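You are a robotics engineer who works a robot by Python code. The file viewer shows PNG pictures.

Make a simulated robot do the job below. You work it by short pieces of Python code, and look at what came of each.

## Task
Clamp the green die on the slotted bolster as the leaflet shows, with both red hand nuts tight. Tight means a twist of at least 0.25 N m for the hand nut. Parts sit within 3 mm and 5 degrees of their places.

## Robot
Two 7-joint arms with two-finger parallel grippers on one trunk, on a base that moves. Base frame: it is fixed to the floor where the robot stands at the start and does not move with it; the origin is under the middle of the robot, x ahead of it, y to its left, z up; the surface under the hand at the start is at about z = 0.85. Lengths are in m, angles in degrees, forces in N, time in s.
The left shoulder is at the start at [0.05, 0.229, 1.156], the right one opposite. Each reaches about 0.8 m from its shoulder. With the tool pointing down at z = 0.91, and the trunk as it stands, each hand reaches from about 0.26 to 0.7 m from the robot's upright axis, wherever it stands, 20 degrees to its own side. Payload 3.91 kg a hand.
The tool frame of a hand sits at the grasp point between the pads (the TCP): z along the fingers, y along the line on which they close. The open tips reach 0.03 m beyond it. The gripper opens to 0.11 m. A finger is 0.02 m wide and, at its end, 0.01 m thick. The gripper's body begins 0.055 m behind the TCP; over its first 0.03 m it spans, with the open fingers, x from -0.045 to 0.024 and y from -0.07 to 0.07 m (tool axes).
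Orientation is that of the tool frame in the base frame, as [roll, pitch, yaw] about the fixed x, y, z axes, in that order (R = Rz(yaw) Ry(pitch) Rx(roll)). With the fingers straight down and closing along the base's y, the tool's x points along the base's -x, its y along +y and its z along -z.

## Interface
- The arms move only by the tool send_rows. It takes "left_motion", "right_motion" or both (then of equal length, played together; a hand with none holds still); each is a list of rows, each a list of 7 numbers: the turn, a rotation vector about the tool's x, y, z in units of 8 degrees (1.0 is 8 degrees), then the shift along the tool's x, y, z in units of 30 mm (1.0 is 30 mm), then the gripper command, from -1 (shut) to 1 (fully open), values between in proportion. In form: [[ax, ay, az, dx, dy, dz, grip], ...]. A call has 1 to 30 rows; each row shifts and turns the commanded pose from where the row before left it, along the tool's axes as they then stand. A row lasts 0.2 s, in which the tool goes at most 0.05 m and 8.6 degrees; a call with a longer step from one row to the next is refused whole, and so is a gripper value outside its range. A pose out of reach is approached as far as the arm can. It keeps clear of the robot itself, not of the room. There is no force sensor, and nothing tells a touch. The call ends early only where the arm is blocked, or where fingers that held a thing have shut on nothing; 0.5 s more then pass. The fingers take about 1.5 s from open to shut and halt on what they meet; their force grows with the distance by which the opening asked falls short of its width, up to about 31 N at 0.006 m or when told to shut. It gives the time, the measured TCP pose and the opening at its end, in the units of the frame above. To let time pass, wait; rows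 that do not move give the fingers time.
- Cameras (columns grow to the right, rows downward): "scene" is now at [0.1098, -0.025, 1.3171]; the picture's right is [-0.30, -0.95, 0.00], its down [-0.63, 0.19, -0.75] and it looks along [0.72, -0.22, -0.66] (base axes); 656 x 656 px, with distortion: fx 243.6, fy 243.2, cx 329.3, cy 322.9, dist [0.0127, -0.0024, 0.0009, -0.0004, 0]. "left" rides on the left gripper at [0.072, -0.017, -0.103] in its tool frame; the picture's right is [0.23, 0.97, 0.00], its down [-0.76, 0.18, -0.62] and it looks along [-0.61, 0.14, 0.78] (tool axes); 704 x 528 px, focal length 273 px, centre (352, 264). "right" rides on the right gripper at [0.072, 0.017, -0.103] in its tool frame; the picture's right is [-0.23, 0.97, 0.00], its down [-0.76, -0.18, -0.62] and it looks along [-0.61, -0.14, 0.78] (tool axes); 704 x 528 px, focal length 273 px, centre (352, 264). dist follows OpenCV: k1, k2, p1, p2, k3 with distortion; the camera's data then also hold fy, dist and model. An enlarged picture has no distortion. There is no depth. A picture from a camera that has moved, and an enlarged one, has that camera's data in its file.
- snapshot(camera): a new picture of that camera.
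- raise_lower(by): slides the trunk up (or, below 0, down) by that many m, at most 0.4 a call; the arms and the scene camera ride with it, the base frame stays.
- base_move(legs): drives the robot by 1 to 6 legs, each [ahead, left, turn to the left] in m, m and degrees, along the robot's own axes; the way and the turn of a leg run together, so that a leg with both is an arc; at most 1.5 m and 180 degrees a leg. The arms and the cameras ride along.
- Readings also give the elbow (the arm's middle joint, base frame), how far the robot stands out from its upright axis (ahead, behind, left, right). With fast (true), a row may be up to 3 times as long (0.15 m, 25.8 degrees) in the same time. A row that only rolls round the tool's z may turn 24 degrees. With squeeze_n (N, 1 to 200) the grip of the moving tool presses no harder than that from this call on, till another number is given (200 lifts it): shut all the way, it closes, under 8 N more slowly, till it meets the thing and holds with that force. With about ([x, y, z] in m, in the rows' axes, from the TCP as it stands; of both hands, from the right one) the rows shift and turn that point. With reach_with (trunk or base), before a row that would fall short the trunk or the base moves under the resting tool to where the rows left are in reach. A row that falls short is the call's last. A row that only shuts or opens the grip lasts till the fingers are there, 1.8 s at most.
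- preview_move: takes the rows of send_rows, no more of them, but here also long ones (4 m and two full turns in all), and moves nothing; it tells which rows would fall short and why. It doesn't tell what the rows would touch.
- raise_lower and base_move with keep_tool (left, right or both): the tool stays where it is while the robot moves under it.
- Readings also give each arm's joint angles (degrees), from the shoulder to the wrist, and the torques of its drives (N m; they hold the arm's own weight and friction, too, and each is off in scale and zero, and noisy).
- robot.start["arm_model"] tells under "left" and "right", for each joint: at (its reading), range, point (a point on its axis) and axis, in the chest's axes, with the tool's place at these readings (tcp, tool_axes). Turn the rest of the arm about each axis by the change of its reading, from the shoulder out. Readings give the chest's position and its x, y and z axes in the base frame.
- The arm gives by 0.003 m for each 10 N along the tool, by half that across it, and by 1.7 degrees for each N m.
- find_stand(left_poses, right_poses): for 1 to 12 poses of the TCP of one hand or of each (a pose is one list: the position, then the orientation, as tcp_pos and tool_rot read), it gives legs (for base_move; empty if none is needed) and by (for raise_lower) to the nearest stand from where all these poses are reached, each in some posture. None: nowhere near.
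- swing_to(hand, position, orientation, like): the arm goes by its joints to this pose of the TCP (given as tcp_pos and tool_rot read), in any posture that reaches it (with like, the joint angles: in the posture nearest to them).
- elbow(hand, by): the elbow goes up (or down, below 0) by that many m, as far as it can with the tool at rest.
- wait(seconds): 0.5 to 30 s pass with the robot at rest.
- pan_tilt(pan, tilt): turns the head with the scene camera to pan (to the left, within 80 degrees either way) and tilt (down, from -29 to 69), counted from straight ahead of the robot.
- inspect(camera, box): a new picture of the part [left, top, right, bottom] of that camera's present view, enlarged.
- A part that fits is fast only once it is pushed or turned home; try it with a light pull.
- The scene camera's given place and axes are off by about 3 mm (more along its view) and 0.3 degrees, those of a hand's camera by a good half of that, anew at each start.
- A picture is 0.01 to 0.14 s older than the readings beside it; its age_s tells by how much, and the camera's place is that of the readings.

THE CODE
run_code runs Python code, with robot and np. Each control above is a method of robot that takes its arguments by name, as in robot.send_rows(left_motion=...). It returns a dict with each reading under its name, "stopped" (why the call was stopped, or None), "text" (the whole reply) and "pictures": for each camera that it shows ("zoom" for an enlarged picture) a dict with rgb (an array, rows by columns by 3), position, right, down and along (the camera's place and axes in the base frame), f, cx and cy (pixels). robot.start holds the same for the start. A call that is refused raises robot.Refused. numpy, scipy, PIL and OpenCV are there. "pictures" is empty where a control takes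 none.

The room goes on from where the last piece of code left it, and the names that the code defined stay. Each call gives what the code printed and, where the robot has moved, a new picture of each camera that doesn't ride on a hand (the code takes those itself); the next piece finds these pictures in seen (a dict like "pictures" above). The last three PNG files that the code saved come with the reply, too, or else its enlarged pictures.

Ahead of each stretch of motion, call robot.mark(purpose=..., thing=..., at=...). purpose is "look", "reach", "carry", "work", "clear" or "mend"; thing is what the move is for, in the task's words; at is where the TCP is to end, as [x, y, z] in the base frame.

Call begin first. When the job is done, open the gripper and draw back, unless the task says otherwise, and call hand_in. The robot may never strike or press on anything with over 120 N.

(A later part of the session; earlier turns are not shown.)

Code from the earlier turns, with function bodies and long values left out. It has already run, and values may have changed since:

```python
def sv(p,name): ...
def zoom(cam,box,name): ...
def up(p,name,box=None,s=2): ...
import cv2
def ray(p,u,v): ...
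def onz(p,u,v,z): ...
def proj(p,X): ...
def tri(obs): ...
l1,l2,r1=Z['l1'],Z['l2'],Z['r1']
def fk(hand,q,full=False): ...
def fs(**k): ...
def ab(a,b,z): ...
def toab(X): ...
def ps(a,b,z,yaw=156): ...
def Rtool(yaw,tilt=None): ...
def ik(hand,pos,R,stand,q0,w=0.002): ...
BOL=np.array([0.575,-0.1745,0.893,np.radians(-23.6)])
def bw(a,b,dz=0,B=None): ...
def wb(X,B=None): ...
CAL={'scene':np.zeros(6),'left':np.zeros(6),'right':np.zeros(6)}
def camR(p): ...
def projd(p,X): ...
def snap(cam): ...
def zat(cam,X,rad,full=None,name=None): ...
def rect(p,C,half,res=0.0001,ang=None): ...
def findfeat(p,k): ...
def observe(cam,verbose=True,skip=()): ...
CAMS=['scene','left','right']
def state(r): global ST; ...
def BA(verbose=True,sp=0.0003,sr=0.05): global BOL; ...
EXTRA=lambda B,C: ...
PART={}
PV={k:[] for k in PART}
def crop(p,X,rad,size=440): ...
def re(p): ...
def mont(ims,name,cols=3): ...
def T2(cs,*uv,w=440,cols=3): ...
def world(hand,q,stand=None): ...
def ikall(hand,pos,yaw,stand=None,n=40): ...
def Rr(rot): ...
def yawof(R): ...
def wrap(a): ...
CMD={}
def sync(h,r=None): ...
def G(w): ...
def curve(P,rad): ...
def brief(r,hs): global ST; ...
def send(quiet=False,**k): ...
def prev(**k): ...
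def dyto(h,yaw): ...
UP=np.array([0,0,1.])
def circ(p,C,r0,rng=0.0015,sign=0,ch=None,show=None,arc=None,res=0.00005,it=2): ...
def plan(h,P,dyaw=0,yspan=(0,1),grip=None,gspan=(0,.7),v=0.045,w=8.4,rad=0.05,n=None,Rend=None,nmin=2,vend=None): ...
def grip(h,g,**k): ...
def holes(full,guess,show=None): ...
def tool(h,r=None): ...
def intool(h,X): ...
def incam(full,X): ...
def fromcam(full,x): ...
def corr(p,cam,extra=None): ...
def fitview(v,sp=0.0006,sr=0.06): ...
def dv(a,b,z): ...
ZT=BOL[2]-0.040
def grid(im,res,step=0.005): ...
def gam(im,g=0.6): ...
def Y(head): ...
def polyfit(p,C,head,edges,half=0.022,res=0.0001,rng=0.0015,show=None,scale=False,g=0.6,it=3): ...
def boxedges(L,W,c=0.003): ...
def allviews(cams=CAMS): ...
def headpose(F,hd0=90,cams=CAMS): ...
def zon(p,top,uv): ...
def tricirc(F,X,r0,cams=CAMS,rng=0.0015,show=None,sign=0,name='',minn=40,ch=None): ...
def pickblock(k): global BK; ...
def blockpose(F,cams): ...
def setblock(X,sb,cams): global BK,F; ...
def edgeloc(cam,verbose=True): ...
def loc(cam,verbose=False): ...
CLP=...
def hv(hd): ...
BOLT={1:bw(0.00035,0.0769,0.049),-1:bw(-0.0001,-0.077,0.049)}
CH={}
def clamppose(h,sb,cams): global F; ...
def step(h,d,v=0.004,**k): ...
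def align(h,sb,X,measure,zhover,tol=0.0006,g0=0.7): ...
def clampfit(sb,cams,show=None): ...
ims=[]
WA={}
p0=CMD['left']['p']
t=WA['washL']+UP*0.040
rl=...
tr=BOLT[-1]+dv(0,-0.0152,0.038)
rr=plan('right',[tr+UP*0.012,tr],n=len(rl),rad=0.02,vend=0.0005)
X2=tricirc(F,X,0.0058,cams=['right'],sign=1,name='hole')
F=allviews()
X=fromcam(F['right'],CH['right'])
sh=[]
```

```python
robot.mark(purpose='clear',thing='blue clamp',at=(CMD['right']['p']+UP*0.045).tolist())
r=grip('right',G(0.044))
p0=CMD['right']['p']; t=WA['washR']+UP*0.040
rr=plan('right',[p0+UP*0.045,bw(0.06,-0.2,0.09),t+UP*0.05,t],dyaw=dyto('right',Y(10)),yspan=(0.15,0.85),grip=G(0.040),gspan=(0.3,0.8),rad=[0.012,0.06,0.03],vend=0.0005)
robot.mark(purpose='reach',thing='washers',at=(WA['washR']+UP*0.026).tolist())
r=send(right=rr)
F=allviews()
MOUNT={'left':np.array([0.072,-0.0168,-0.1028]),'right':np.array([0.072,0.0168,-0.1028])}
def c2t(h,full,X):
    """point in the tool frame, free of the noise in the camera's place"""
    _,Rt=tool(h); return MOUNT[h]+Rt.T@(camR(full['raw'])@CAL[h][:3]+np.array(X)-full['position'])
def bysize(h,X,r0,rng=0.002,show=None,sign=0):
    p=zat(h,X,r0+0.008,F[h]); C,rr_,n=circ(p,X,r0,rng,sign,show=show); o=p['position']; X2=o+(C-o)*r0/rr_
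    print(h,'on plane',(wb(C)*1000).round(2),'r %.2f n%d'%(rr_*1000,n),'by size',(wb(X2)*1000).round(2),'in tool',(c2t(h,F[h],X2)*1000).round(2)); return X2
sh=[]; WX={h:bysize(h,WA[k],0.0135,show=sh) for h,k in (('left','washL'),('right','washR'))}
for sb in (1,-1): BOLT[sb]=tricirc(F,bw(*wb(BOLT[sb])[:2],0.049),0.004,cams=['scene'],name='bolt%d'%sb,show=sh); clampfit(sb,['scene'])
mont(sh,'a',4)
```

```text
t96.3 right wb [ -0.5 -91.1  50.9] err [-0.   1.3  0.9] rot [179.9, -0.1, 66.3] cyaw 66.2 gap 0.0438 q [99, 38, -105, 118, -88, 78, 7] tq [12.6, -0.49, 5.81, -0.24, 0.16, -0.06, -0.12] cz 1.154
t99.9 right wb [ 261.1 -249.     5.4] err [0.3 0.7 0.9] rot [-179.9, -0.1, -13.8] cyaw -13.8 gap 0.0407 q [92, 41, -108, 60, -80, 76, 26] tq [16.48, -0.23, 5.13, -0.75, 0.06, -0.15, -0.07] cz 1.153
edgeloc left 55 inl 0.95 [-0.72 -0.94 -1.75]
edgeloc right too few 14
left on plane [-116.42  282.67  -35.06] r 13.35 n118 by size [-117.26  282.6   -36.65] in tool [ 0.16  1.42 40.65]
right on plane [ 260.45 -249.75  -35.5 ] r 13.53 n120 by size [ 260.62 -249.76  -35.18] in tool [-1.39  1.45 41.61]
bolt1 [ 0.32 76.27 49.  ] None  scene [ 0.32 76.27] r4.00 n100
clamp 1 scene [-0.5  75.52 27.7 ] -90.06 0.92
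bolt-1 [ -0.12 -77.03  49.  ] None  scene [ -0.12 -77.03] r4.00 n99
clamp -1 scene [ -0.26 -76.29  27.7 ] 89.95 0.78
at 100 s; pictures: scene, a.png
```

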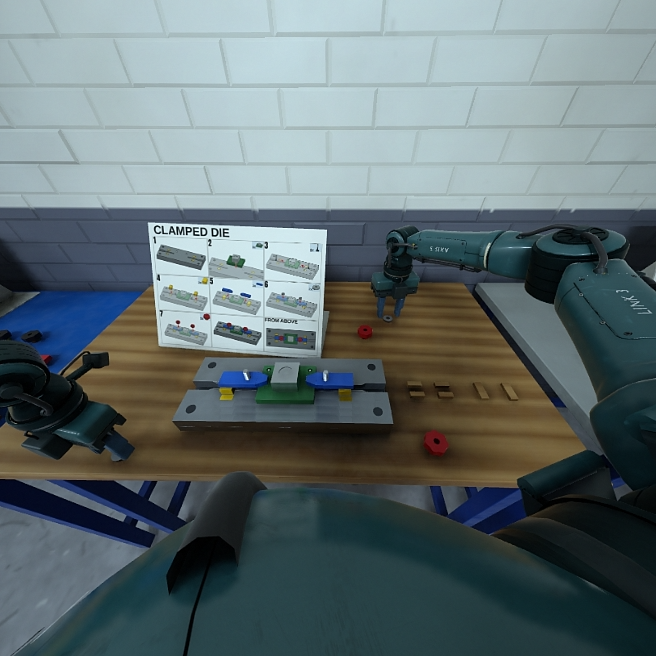

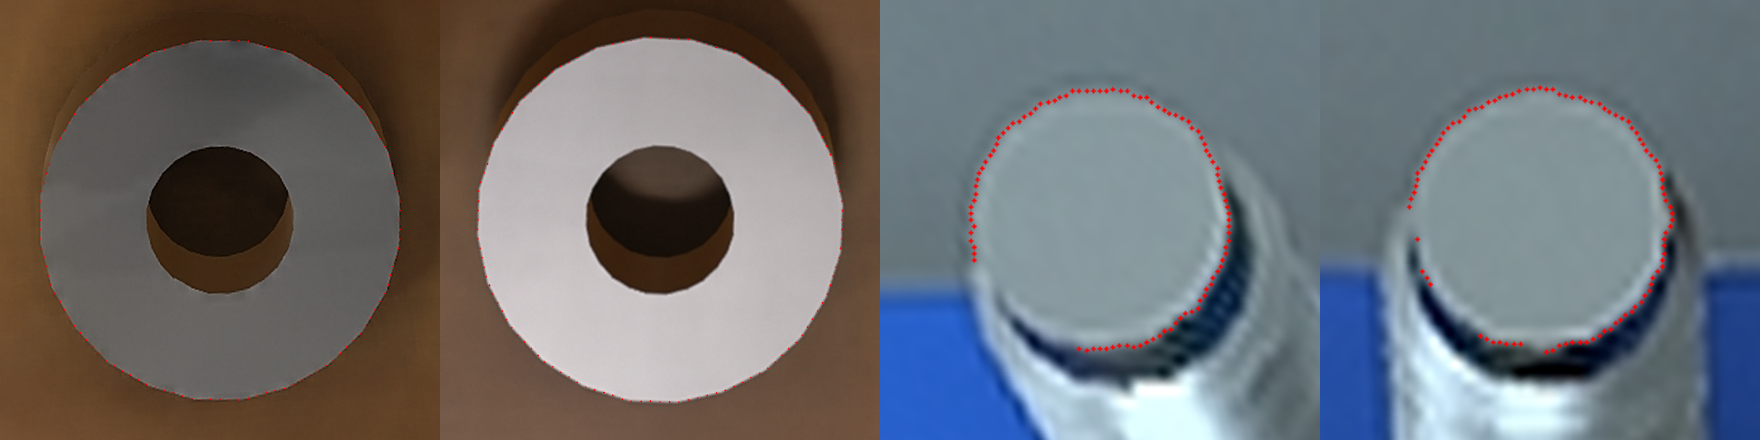

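```python
dl=CMD['left']['R']@[0,0.0009,0.0143]; dr=CMD['right']['R']@[-0.0008,0.0009,0.0150]
rl=plan('left',[CMD['left']['p']+dl],v=0.006,vend=0.0005,n=4); rr=plan('right',[CMD['right']['p']+dr],v=0.006,vend=0.0005,n=4)
r=send(left=rl,right=rr)
F={c:snap(c) for c in CAMS}; WX={h:bysize(h,WA[k],0.0135) for h,k in (('left','washL'),('right','washR'))}
assert all(0.0245<c2t(h,F[h],WX[h])[2]<0.0275 for h in WX)
r=send(left=[[0,0,0,0,0,0,-1]],right=[[0,0,0,0,0,0,-1]])
F={c:snap(c) for c in CAMS}; sh=[]; WX={h:bysize(h,WA[k],0.0135,show=sh) for h,k in (('left','washL'),('right','washR'))}
CH={h:incam(F[h],WX[h]) for h in WX}
mont(sh+[crop(zat('scene',WA[k],0.03,F['scene']),WA[k],0.03) for k in WA],'a',4)
```

```text
t100.9 left wb [-117.5  283.1   -8.9] err [-0.4  0.5  0.5] rot [179.8, -0.2, -33.9] cyaw -33.8 gap 0.0406 q [96, 63, -114, 118, -96, 72, 26] tq [7.36, 0.04, 5.91, 0.79, -0.3, -0.45, 0.1] cz 1.153
t100.9 right wb [ 261.1 -249.6   -9.2] err [1.  0.8 1.3] rot [-180.0, -0.1, -13.8] cyaw -13.8 gap 0.0408 q [90, 41, -108, 60, -81, 74, 26] tq [15.46, -0.96, 4.85, -1.03, 0.21, -0.18, -0.09] cz 1.153
left on plane [-115.68  283.31  -35.06] r 13.50 n118 by size [-115.66  283.31  -35.02] in tool [ 0.44 -0.91 26.96]
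right on plane [ 260.97 -250.48  -35.5 ] r 13.55 n120 by size [ 261.23 -250.5   -35.06] in tool [ 0.2  -0.2  26.97]
t101.7 left wb [-117.2  283.    -8.8] err [-0.2  0.3  0.6] rot [179.8, -0.2, -33.9] cyaw -33.8 gap 0.026 q [96, 63, -114, 118, -96, 72, 26] tq [7.42, 1.12, 5.89, 0.6, -0.2, -0.37, 0.07] cz 1.153
t101.7 right wb [ 261.2 -249.5   -9.1] err [1.1 0.9 1.4] rot [-180.0, -0.2, -13.8] cyaw -13.8 gap 0.0254 q [90, 41, -108, 60, -81, 74, 26] tq [15.41, -0.26, 4.57, -0.57, 0.16, -0.05, -0.11] cz 1.153
left on plane [-116.43  282.97  -35.06] r 13.52 n94 by size [-116.32  282.98  -34.88] in tool [-0.35 -0.57 27.02]
right on plane [ 261.04 -250.47  -35.5 ] r 13.54 n94 by size [ 261.27 -250.48  -35.1 ] in tool [-0.01  0.11 26.99]
at 102 s; pictures: scene, a.png
```

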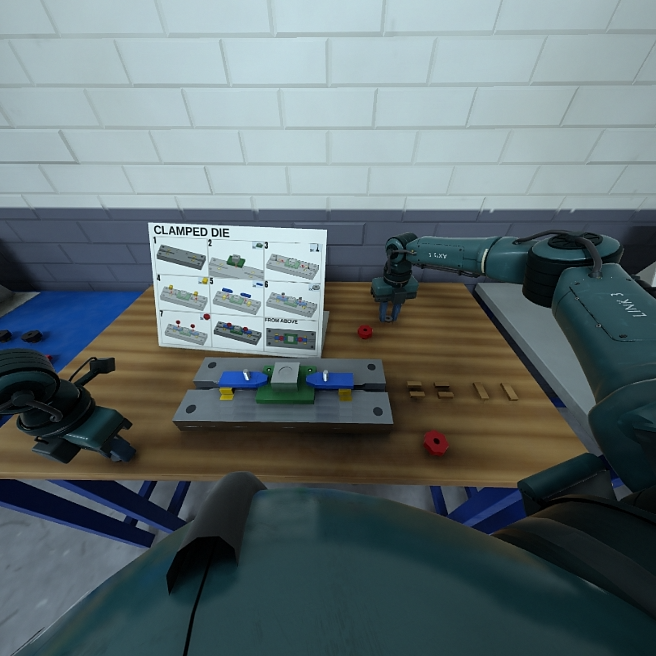

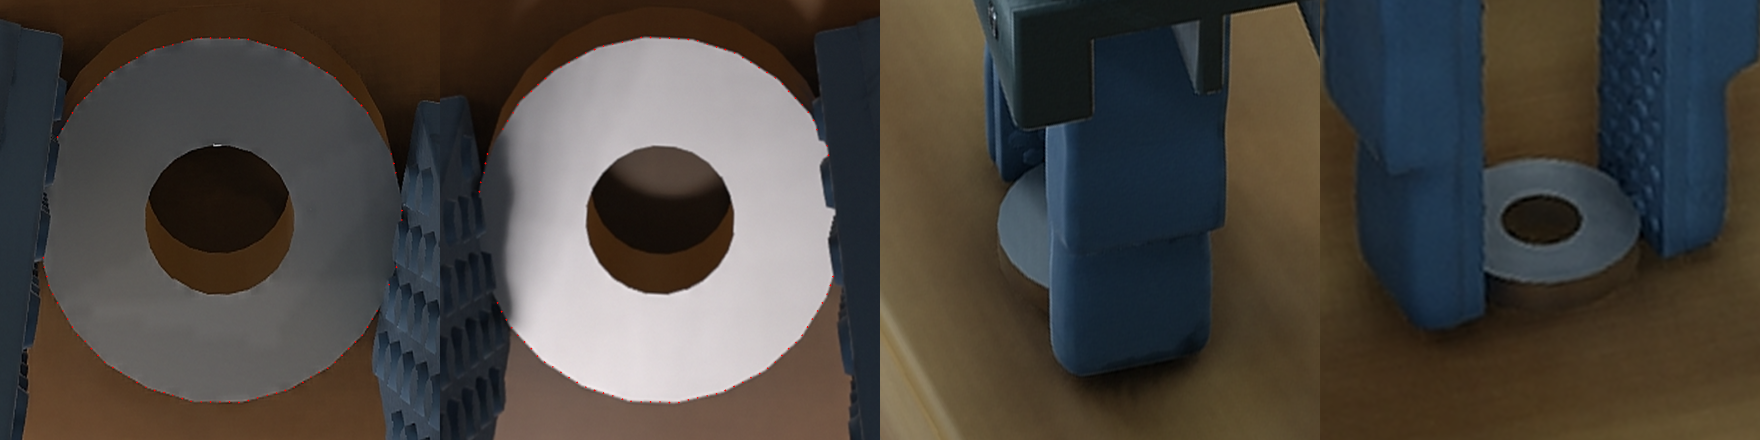

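```python
tl=BOLT[1]+UP*0.0355
rr=plan('right',[CMD['right']['p']+UP*0.09,bw(0.01,-0.18,0.10)],rad=0.04,dyaw=-7)
rl=plan('left',[CMD['left']['p']+UP*0.105,tl+UP*0.012,tl],dyaw=30,yspan=(0.25,0.9),rad=[0.04,0.01],vend=0.0005,n=len(rr))
rr=plan('right',[CMD['right']['p']+UP*0.09,bw(0.01,-0.18,0.10)],rad=0.04,dyaw=-7,n=len(rl))
prev(left=rl,right=rr)
robot.mark(purpose='carry',thing='washers',at=(BOLT[1]+UP*0.011).tolist())
r=send(left=rl,right=rr)
def washpose(h):
    global F
    F=allviews(['scene',h]); X=fromcam(F[h],CH[h]); print('pred',(wb(X)*1000).round(2)); sh=[]
    X=tricirc(F,X,0.0135,cams=['scene',h],name='washer',show=sh,rng=0.002)
    mont([crop(zat(c,X-UP*.01,0.035,F[c]),X-UP*.01,0.035) for c in ['scene',h]]+sh,'a',4); return X
X=washpose('left')
```

```text
every row is in reach
t104.3 left wb [-0.  76.5 86.6] err [-0.2  0.3  2.1] rot [-180.0, -0.1, -4.1] cyaw -3.8 gap 0.026 q [103, 21, -104, 99, -79, 79, 77] tq [11.0, 2.25, 6.78, -0.92, -0.23, -0.39, 0.04] cz 1.1543
t104.3 right wb [   9.6 -179.2  100.8] err [-0.   0.9  0.8] rot [179.7, -0.1, -20.8] cyaw -20.8 gap 0.0254 q [109, 56, -106, 126, -82, 84, 83] tq [10.24, -2.17, 5.59, -1.04, 0.2, -0.1, -0.18] cz 1.1543
pred [ 0.7  76.49 58.55]
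washer [ 0.77 76.66 58.76] [0.0001, 0.0001]  scene [ 0.71 76.74] r13.43 n78 left [ 0.82 76.58] r13.49 n100
at 104 s; pictures: scene, a.png
```

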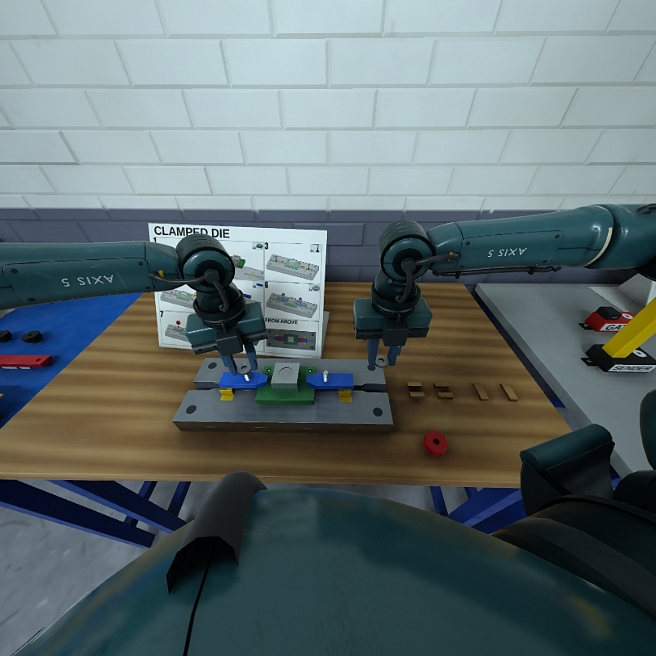

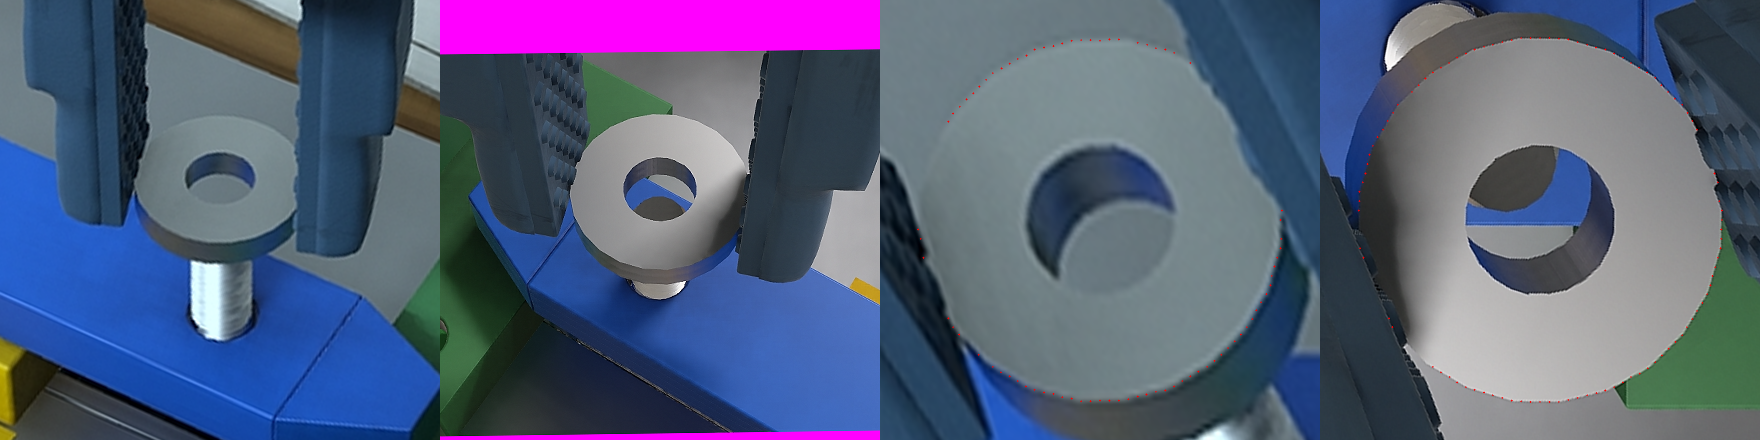

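```python
def setwasher(h,sb,X):
    CH[h]=incam(F[h],X); e=wb(X)-wb(BOLT[sb]); p0=CMD[h]['p']; d=dv(-e[0]*.8,-e[1]*.8,0)
    send(**{h:plan(h,[p0+d-UP*0.002,p0+d+UP*(0.049-wb(X)[2])],v=0.003,rad=0.0005)})
    X=washpose(h); s=(incam(F[h],X)-CH[h]); print('in-hand shift',s*1000); e=wb(X)-wb(BOLT[sb])
    assert np.linalg.norm(s)<0.001 and wb(X)[2]<0.0515 and np.linalg.norm(e[:2])<0.0012
    step(h,dv(-e[0]*.6,-e[1]*.6,0.0328-wb(X)[2]),v=0.006)
    return washpose(h)
X=setwasher('left',1,X)
```

```text
t105.4 left wb [-0.4 75.9 75.7] err [-0.4  0.1  1. ] rot [-180.0, 0.0, -4.1] cyaw -3.8 gap 0.026 q [102, 21, -105, 99, -80, 78, 77] tq [10.97, 1.08, 6.59, -1.31, -0.3, -0.44, 0.03] cz 1.1543
pred [-0.37 76.93 48.64]
washer [-0.24 76.86 48.77] [0.0, 0.0]  scene [-0.22 76.84] r13.42 n81 left [-0.25 76.88] r13.48 n100
in-hand shift [ 0.1278  0.0286 -0.1529]
t106.4 left wb [-0.1 75.5 60.5] err [-0.4  0.   1.8] rot [-180.0, 0.0, -4.1] cyaw -3.8 gap 0.026 q [101, 20, -106, 99, -82, 77, 77] tq [10.72, 2.15, 6.24, -0.7, -0.33, -0.46, 0.0] cz 1.1543
edgeloc left 260 inl 0.79 [ 0.06  0.38 -0.76]
pred [-0.07 76.05 32.75]
washer [ 0.25 76.03 33.18] [0.0001, 0.0001]  scene [ 0.29 75.94] r13.43 n73 left [ 0.21 76.11] r13.45 n93
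at 106 s; pictures: scene, a.png
```

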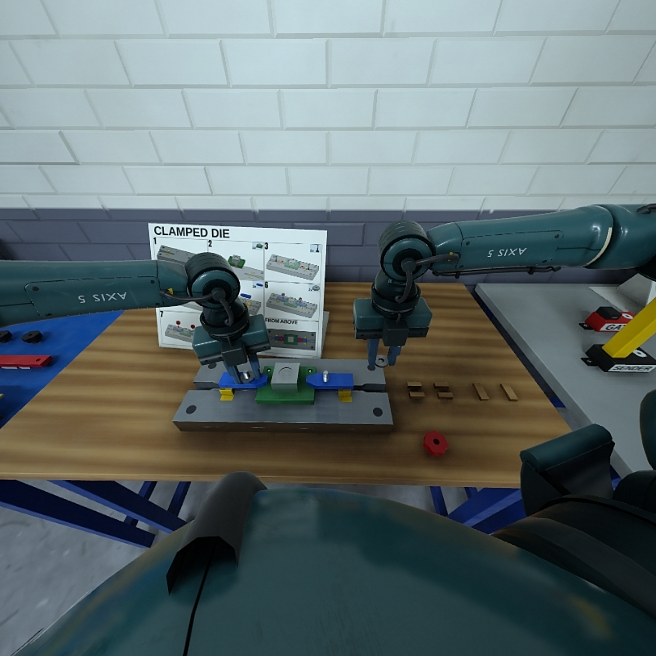

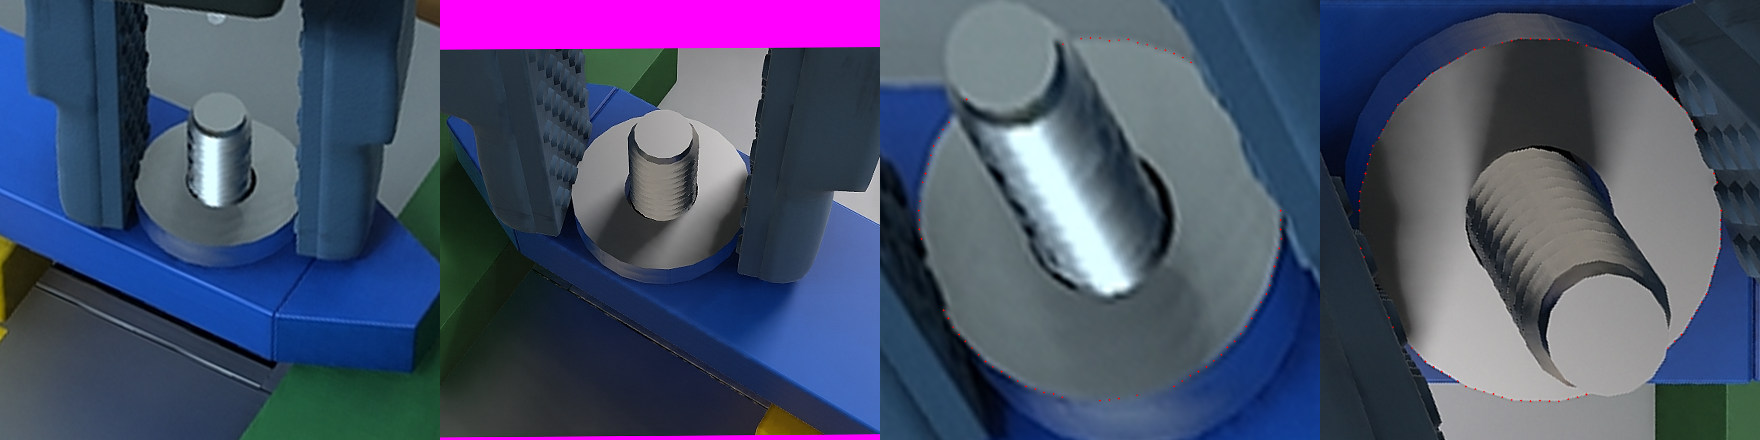

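```python
t=bw(-0.03,0.32,0.10)
robot.mark(purpose='clear',thing='washer',at=t.tolist())
r=grip('left',G(0.04))
rl=plan('left',[CMD['left']['p']+UP*0.04,t],rad=0.015)
tr=BOLT[-1]+UP*0.035
rr=plan('right',[tr+UP*0.012,tr],n=len(rl)-2,rad=0.02,vend=0.0005); rr=[[0,0,0,0,0,0,-1]]*2+rr
rl=plan('left',[CMD['left']['p']+UP*0.04,t],rad=0.015,n=len(rr))
robot.mark(purpose='carry',thing='washer',at=(BOLT[-1]+UP*0.011).tolist())
r=send(left=rl,right=rr)
X=washpose('right')
```

```text
t107.0 left wb [-0.1 75.8 60.4] err [-0.3  0.3  1.7] rot [-180.0, 0.0, -4.1] cyaw -3.8 gap 0.0399 q [101, 20, -106, 99, -82, 77, 77] tq [11.09, 1.33, 6.66, -0.83, -0.24, -0.36, 0.03] cz 1.1543
t109.5 left wb [-28.8 321.4 100.9] err [1.7 0.8 0.9] rot [-180.0, 0.0, -4.1] cyaw -3.8 gap 0.0399 q [106, 53, -107, 97, -81, 85, 43] tq [9.52, -0.76, 6.63, -1.11, -0.28, -0.32, 0.09] cz 1.1545
t109.5 right wb [  0.9 -76.8  85.2] err [ 1.1 -0.2  1.2] rot [-179.9, -0.1, -20.7] cyaw -20.8 gap 0.0254 q [105, 35, -105, 116, -82, 79, 94] tq [12.7, -0.94, 5.66, -1.17, 0.07, -0.11, -0.08] cz 1.1545
pred [  0.7  -75.24  59.63]
washer [  0.71 -75.26  59.67] [0.0, 0.0]  scene [  0.72 -75.27] r13.47 n87 right [  0.71 -75.25] r13.51 n92
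at 109 s; pictures: scene, a.png
```

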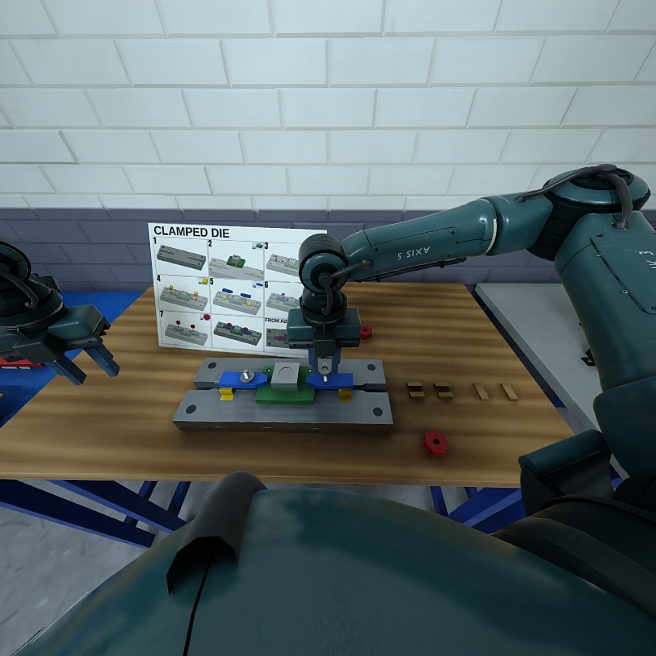

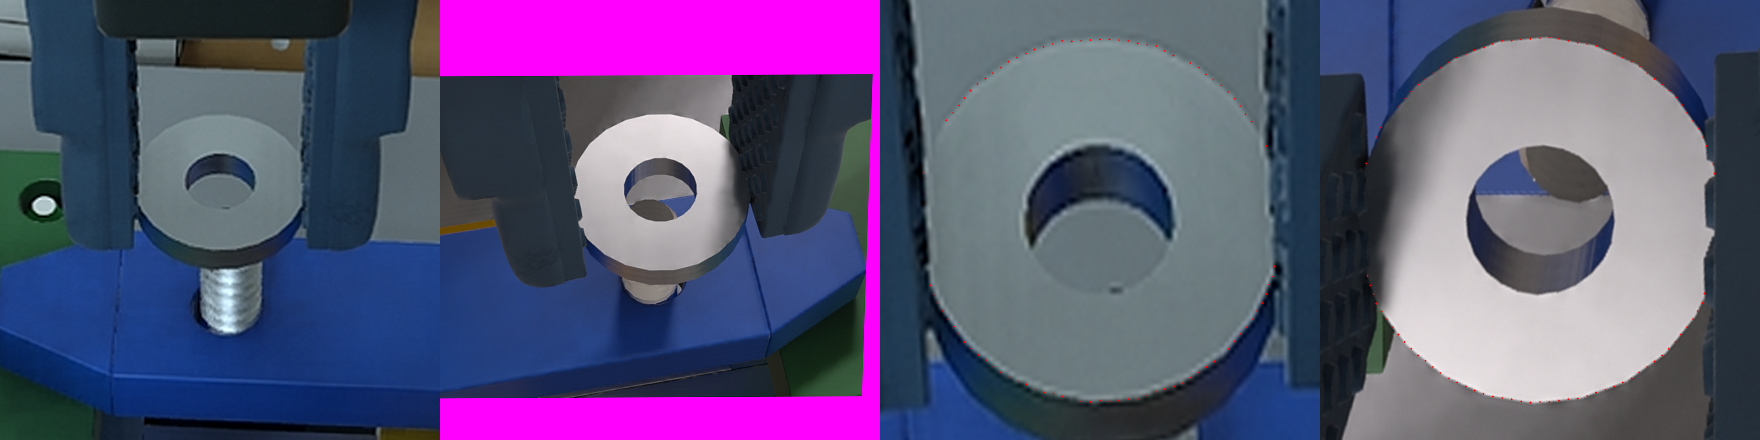

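```python
X=align('right',-1,X,lambda:washpose('right'),0.0555,tol=0.0009,g0=0.85)
X=setwasher('right',-1,X)
assert wb(X)[2]<0.0345
robot.mark(purpose='clear',thing='washer',at=(CMD['right']['p']+UP*0.035).tolist())
r=grip('right',G(0.04))
F=allviews(); ims=[]
for k in ('nutFar','nutNear'):
    PV[k].append(zat('scene',PART[k],0.03,F['scene']))
    X=PART[k].copy(); X[2]=ZT+0.022; print(wb(X))
    for p in PV[k]: ims.append(grid(rect(re(p),X,0.025,0.000125)[0],0.000125))
mont(ims,'b',3)
mont([gam(crop(re(PV['nutFar'][i]),PART['nutFar']-UP*0.008,0.03,500)['rgb'],0.7) for i in (0,3)],'c')
```

```text
t110.1 right wb [ -0.7 -76.1  81.3] err [1.1 2.2 0.3] rot [-180.0, -0.1, -20.7] cyaw -20.8 gap 0.0254 q [105, 35, -105, 116, -82, 79, 94] tq [12.74, -0.15, 5.84, -0.86, 0.14, -0.06, -0.16] cz 1.1545
pred [ -0.49 -77.2   55.55]
washer [ -0.42 -77.21  55.68] [0.0, 0.0]  scene [ -0.42 -77.21] r13.45 n87 right [ -0.43 -77.22] r13.49 n89
t111.0 right wb [  0.5 -78.9  75.3] err [ 0.7 -0.9  0.9] rot [-180.0, -0.1, -20.7] cyaw -20.8 gap 0.0254 q [104, 35, -106, 116, -83, 78, 94] tq [12.49, 0.09, 5.6, -0.42, 0.05, -0.06, -0.14] cz 1.1545
pred [ -0.26 -78.    49.02]
washer [ -0.31 -78.04  48.93] [0.0, 0.0]  scene [ -0.31 -78.08] r13.45 n90 right [ -0.31 -77.99] r13.51 n89
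in-hand shift [ 0.0465 -0.0216  0.0909]
t112.0 right wb [ -1.  -79.4  58.8] err [-1.1 -1.3  0.6] rot [-180.0, -0.1, -20.7] cyaw -20.8 gap 0.0254 q [102, 35, -107, 116, -85, 77, 95] tq [12.94, -0.68, 5.49, -0.13, 0.2, 0.05, -0.08] cz 1.1545
pred [ -1.08 -77.31  32.94]
washer [ -1.16 -77.3   32.8 ] [0.0, 0.0]  scene [ -1.15 -77.32] r13.46 n68 right [ -1.16 -77.29] r13.53 n74
t112.5 right wb [ -1.1 -79.5  58.7] err [-1.3 -1.3  0.5] rot [-180.0, -0.1, -20.7] cyaw -20.8 gap 0.0404 q [102, 35, -107, 116, -85, 77, 95] tq [13.02, -0.69, 5.82, -0.52, 0.14, -0.04, -0.13] cz 1.1545
[ 0.1894 -0.1755 -0.0179]
[-0.0975 -0.272  -0.0179]
at 113 s; pictures: scene, a.png, b.png, c.png
```

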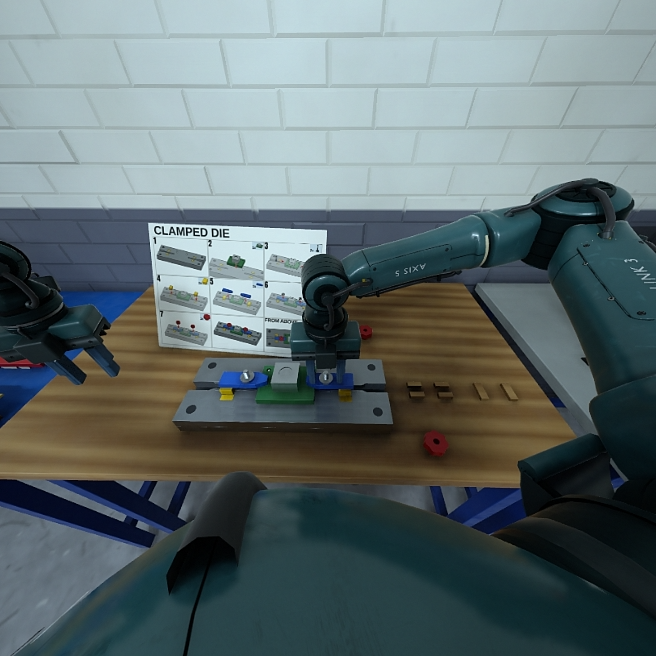

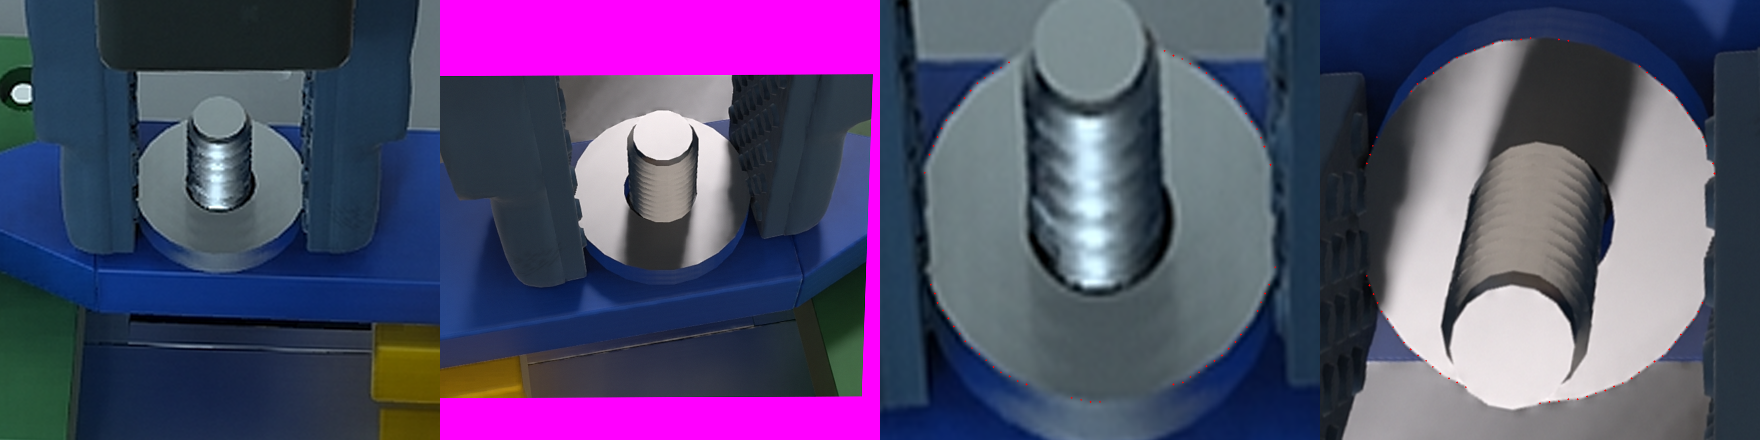

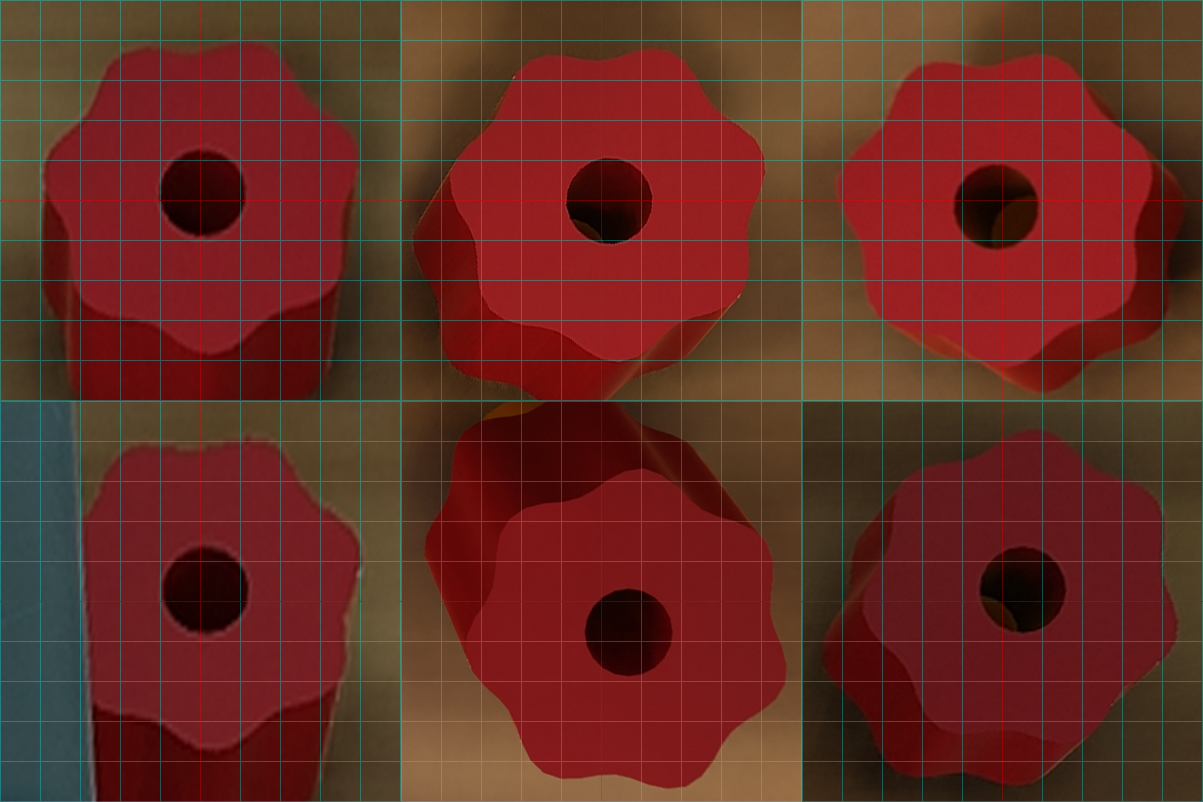

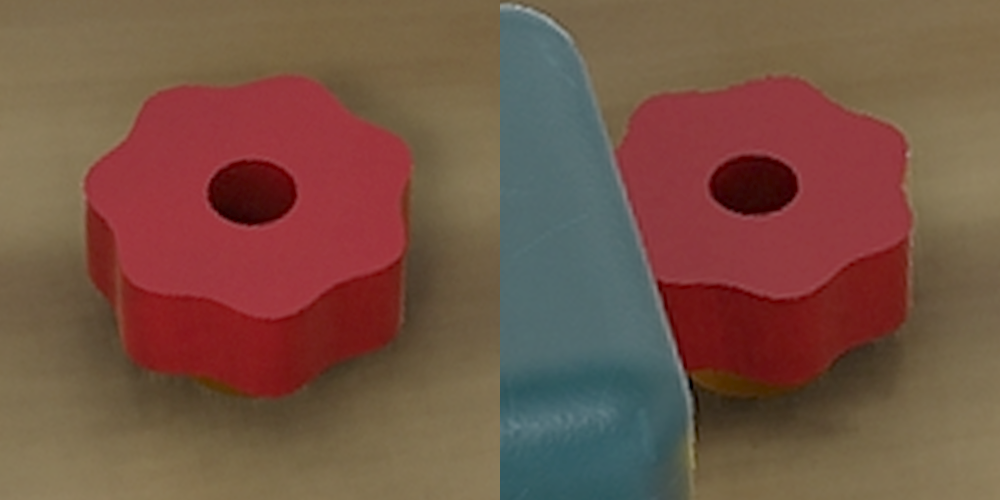

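```python
def lobes(p,C,show=None):
    res=0.0001; im,f=rect(p,C,0.024,res); g=cv2.GaussianBlur(im.astype('f4'),(0,0),1.2); n=im.shape[0]//2
    an=np.radians(np.arange(0,360,2)); best=None
    for ph in np.arange(0,360/7,0.5):
        r_=(0.0189+0.0012*np.cos(7*(an-np.radians(ph))))/res; v=[]
        for d in (-4,4):
            v.append(cv2.remap(g,(n-np.sin(an)*(r_+d)).astype('f4')[None],(n-np.cos(an)*(r_+d)).astype('f4')[None],cv2.INTER_LINEAR)[0])
        s=np.sqrt(np.linalg.norm(v[0]-v[1],axis=1)).sum()
        if best is None or s>best[0]: best=(s,ph,r_)
    if show is not None:
        im=im.copy()
        for a_,r_ in zip(an,best[2]): cv2.circle(im,(int(n-np.sin(a_)*r_),int(n-np.cos(a_)*r_)),1,(0,255,0),-1)
        show.append(im)
    return best[1]
NUT={}; sh=[]
for k,c0 in (('nutFar',(0.1885,-0.1757)),('nutNear',(-0.0975,-0.2742))):
    obs=[]
    for p in PV[k]+([corr(r1,'right')] if k=='nutNear' else []):
        p=re(p); C,rr_,n=circ(p,bw(*c0,-0.016),0.0053,0.003,1); obs.append((p,*proj(p,C))); ph=lobes(p,C,sh); print(k,wb(C),round(rr_*1000,2),n,ph)
    X,e=tri(obs); print(wb(X),e); X[2]=BOL[2]-0.016; NUT[k]=(X,ph)
mont(sh,'a',4)
```

```text
nutFar [ 0.1885 -0.1757 -0.016 ] 5.31 120 29.5
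nutFar [ 0.1883 -0.1758 -0.016 ] 5.31 120 29.5
nutFar [ 0.188  -0.1754 -0.016 ] 5.24 120 29.0
nutFar [ 0.1887 -0.1758 -0.016 ] 5.31 116 29.5
[ 0.1879 -0.1756 -0.0153] [0.0, 0.0001, 0.0001, 0.0001]
nutNear [-0.0997 -0.2744 -0.016 ] 5.36 120 46.0
nutNear [-0.0969 -0.2737 -0.016 ] 5.32 120 46.0
nutNear [-0.0971 -0.2734 -0.016 ] 5.09 76 46.0
[-0.0977 -0.2732 -0.0141] [0.0001, 0.0003, 0.0002]
at 113 s; pictures: a.png
```

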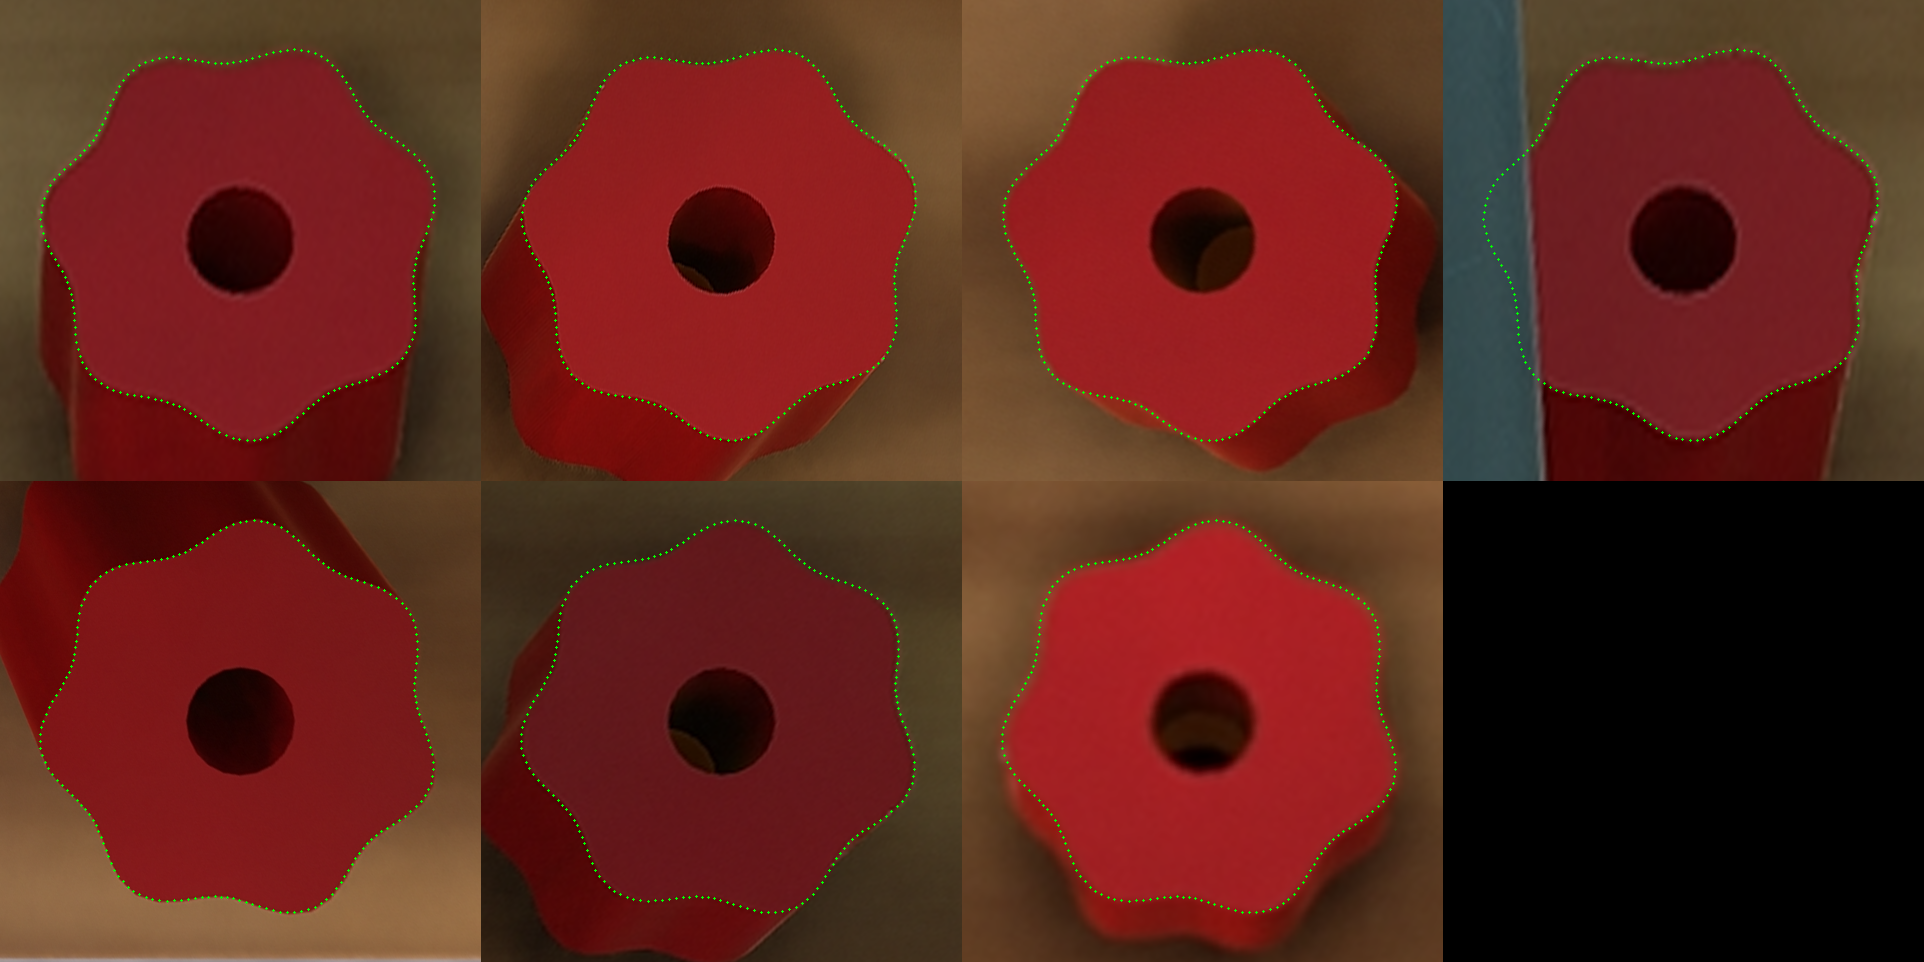

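```python
for k in NUT: NUT[k][0][2]=BOL[2]-0.015
Xn=NUT['nutFar'][0]; g=Xn+UP*0.018; p0=CMD['right']['p']
rr=plan('right',[p0+UP*0.036,bw(0.06,-0.205,0.09),g+dv(0,-0.012,0.05),g+UP*0.018],dyaw=dyto('right',Y(145.1)),yspan=(0.12,0.85),grip=G(0.054),gspan=(0.2,0.8),rad=[0.012,0.06,0.02],vend=0.0005)
robot.mark(purpose='reach',thing='red hand nut',at=g.tolist())
r=send(right=rr)
F=allviews(); X=tricirc(F,Xn,0.0053,cams=['right'],sign=1,name='nut'); print(c2t('right',F['right'],X))
for sb in (1,-1): BOLT[sb]=tricirc(F,bw(*wb(BOLT[sb])[:2],0.049),0.004,cams=['scene'],name='bolt%d'%sb); clampfit(sb,['scene'])
sv(F['right'],'a.png'); sv(F['left'],'b.png'); zat('scene',bw(0,0,0.02),0.14,F['scene'],name='c')
```

```text
t117.5 right wb [ 185.5 -174.5   20.6] err [-1.8  2.  -0.4] rot [-180.0, 0.0, 121.5] cyaw 121.3 gap 0.0524 q [93, 43, -104, 82, -86, 78, -88] tq [15.06, -0.83, 6.11, -0.65, 0.21, 0.04, -0.14] cz 1.1546
edgeloc right too few 0
nut [ 188.69 -175.85  -15.  ] None  right [ 188.69 -175.85] r5.29 n120
[-0.0023 -0.0004  0.0364]
bolt1 [ 0.5  76.32 49.  ] None  scene [ 0.5  76.32] r3.99 n104
clamp 1 scene [-0.41 75.25 27.7 ] -90.01 0.62
bolt-1 [ -0.03 -77.04  49.  ] None  scene [ -0.03 -77.04] r3.99 n111
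clamp -1 scene [ -0.22 -76.41  27.7 ] 89.93 0.67
at 117 s; pictures: scene, a.png, b.png, c.png
```

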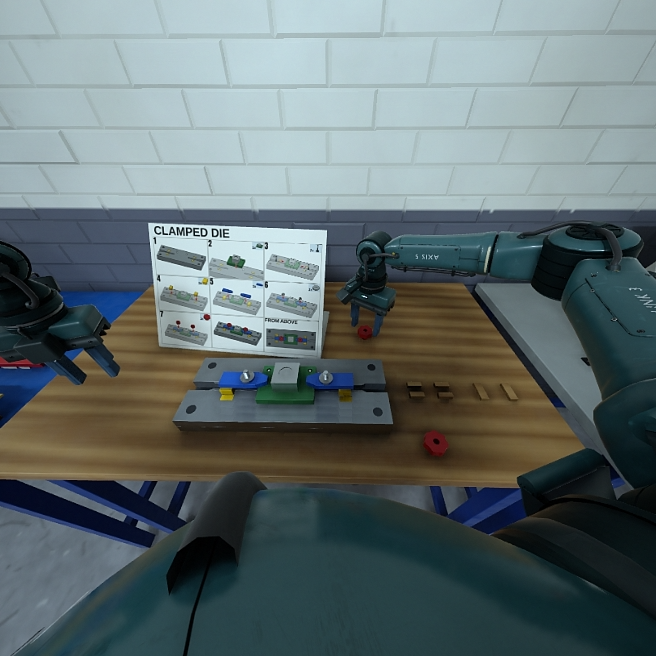

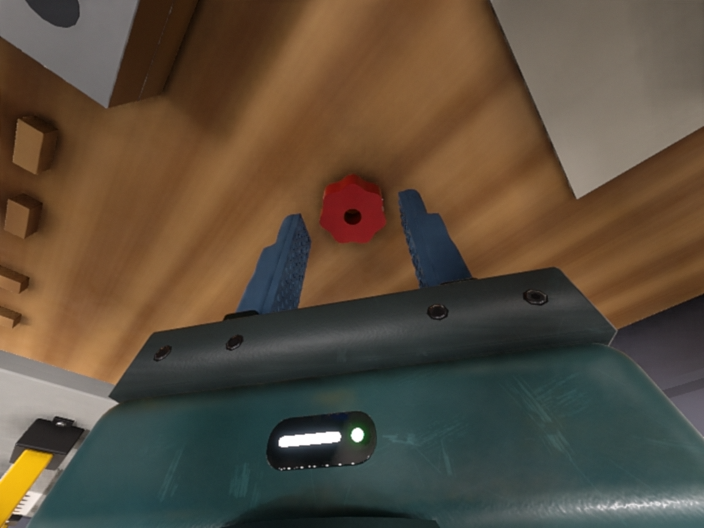

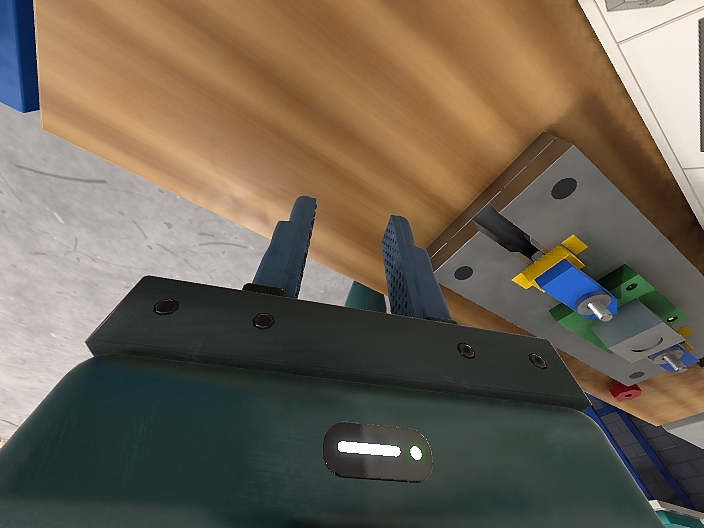

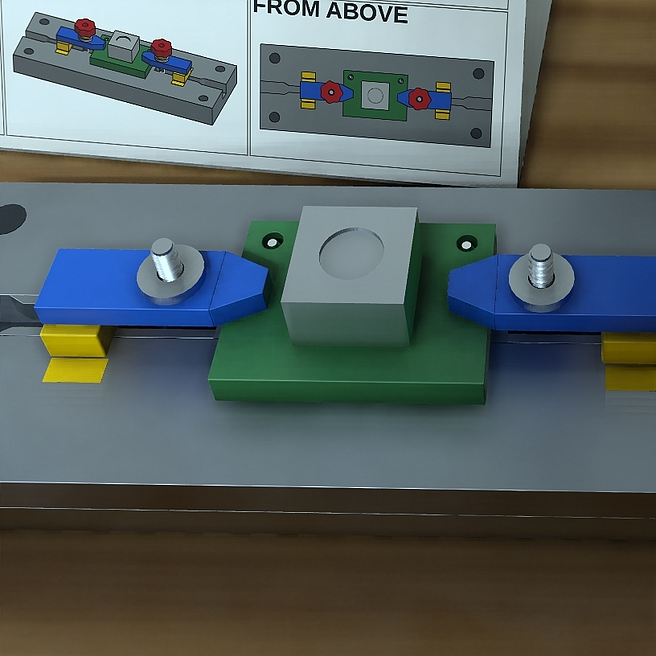

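```python
step('right',CMD['right']['R']@[-0.0011,-0.0004,0.0184],v=0.008)
F={c:snap(c) for c in CAMS}; X=tricirc(F,Xn,0.0053,cams=['right'],sign=1,name='nut'); print(c2t('right',F['right'],X))
r=grip('right',-1); assert 0.035<r['right_finger_gap']<0.041
F={c:snap(c) for c in CAMS}; X=tricirc(F,Xn,0.0053,cams=['right'],sign=1,name='nut'); NT=c2t('right',F['right'],X); print(NT); CH['right']=incam(F['right'],X)
sh=[]; print(lobes(zat('right',X,0.03,F['right']),X,sh))
Rn_=Rtool(Y(253)); t=BOLT[-1]+UP*(0.004+0.025)-Rn_@NT; p0=CMD['right']['p']
rr=plan('right',[p0+dv(0,-0.012,0.10),bw(0.05,-0.15,0.112),t+UP*0.012,t],dyaw=253-145.1,yspan=(0.2,0.93),rad=[0.04,0.05,0.01],vend=0.0005)
prev(right=rr)
robot.mark(purpose='carry',thing='red hand nut',at=(t-UP*0.006).tolist())
r=send(right=rr)
def nutpose(cams=CAMS,X=None,h='right',pic=True):
    global F
    F=allviews(); X=fromcam(F[h],CH[h]) if X is None else X; print('pred',(wb(X)*1000).round(2)); sh=[]
    X=tricirc(F,X,0.0053,cams=cams,sign=1,name='nut',show=sh,rng=0.002,minn=60)
    if pic: mont([gam(crop(zat(c,X-UP*.02,0.04,F[c]),X-UP*.02,0.04)['rgb'],.8) for c in CAMS]+sh,'a',3)
    return X
X=nutpose()
```

```text
t118.5 right wb [ 188.9 -175.3    3.1] err [0.8 1.  0.5] rot [-179.9, -0.1, 121.5] cyaw 121.3 gap 0.0524 q [91, 42, -105, 81, -87, 76, -89] tq [15.91, 0.24, 5.99, -0.22, 0.07, -0.12, -0.09] cz 1.1546
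nut [ 187.32 -176.44  -15.  ] None  right [ 187.32 -176.44] r5.28 n120
[ 0.0005 -0.0006  0.0181]
t119.0 right wb [ 188.9 -175.3    3.1] err [0.8 1.  0.5] rot [-179.9, 0.0, 121.5] cyaw 121.3 gap 0.0377 q [91, 42, -105, 81, -87, 76, -89] tq [15.53, -0.21, 6.1, -0.3, 0.18, -0.07, -0.14] cz 1.1546
nut [ 187.68 -176.35  -15.  ] None  right [ 187.68 -176.35] r5.28 n120
[ 0.0005 -0.0003  0.0183]
29.5
every row is in reach
t123.1 right wb [  0.6 -75.9  97. ] err [0.9 0.2 0.8] rot [179.9, 0.2, -130.6] cyaw -130.8 gap 0.0377 q [100, 36, -97, 116, -83, 85, -156] tq [12.74, -0.69, 6.0, -0.95, 0.11, -0.07, -0.07] cz 1.1552
edgeloc right 171 inl 1.00 [-0.19  1.1  -0.38]
pred [ -0.61 -77.15  79.7 ]
nut [ -0.6  -77.14  79.7 ] None  scene [ -0.59 -76.61] r5.50 n52 right [ -0.6  -77.14] r5.28 n112
at 123 s; pictures: scene, a.png
```

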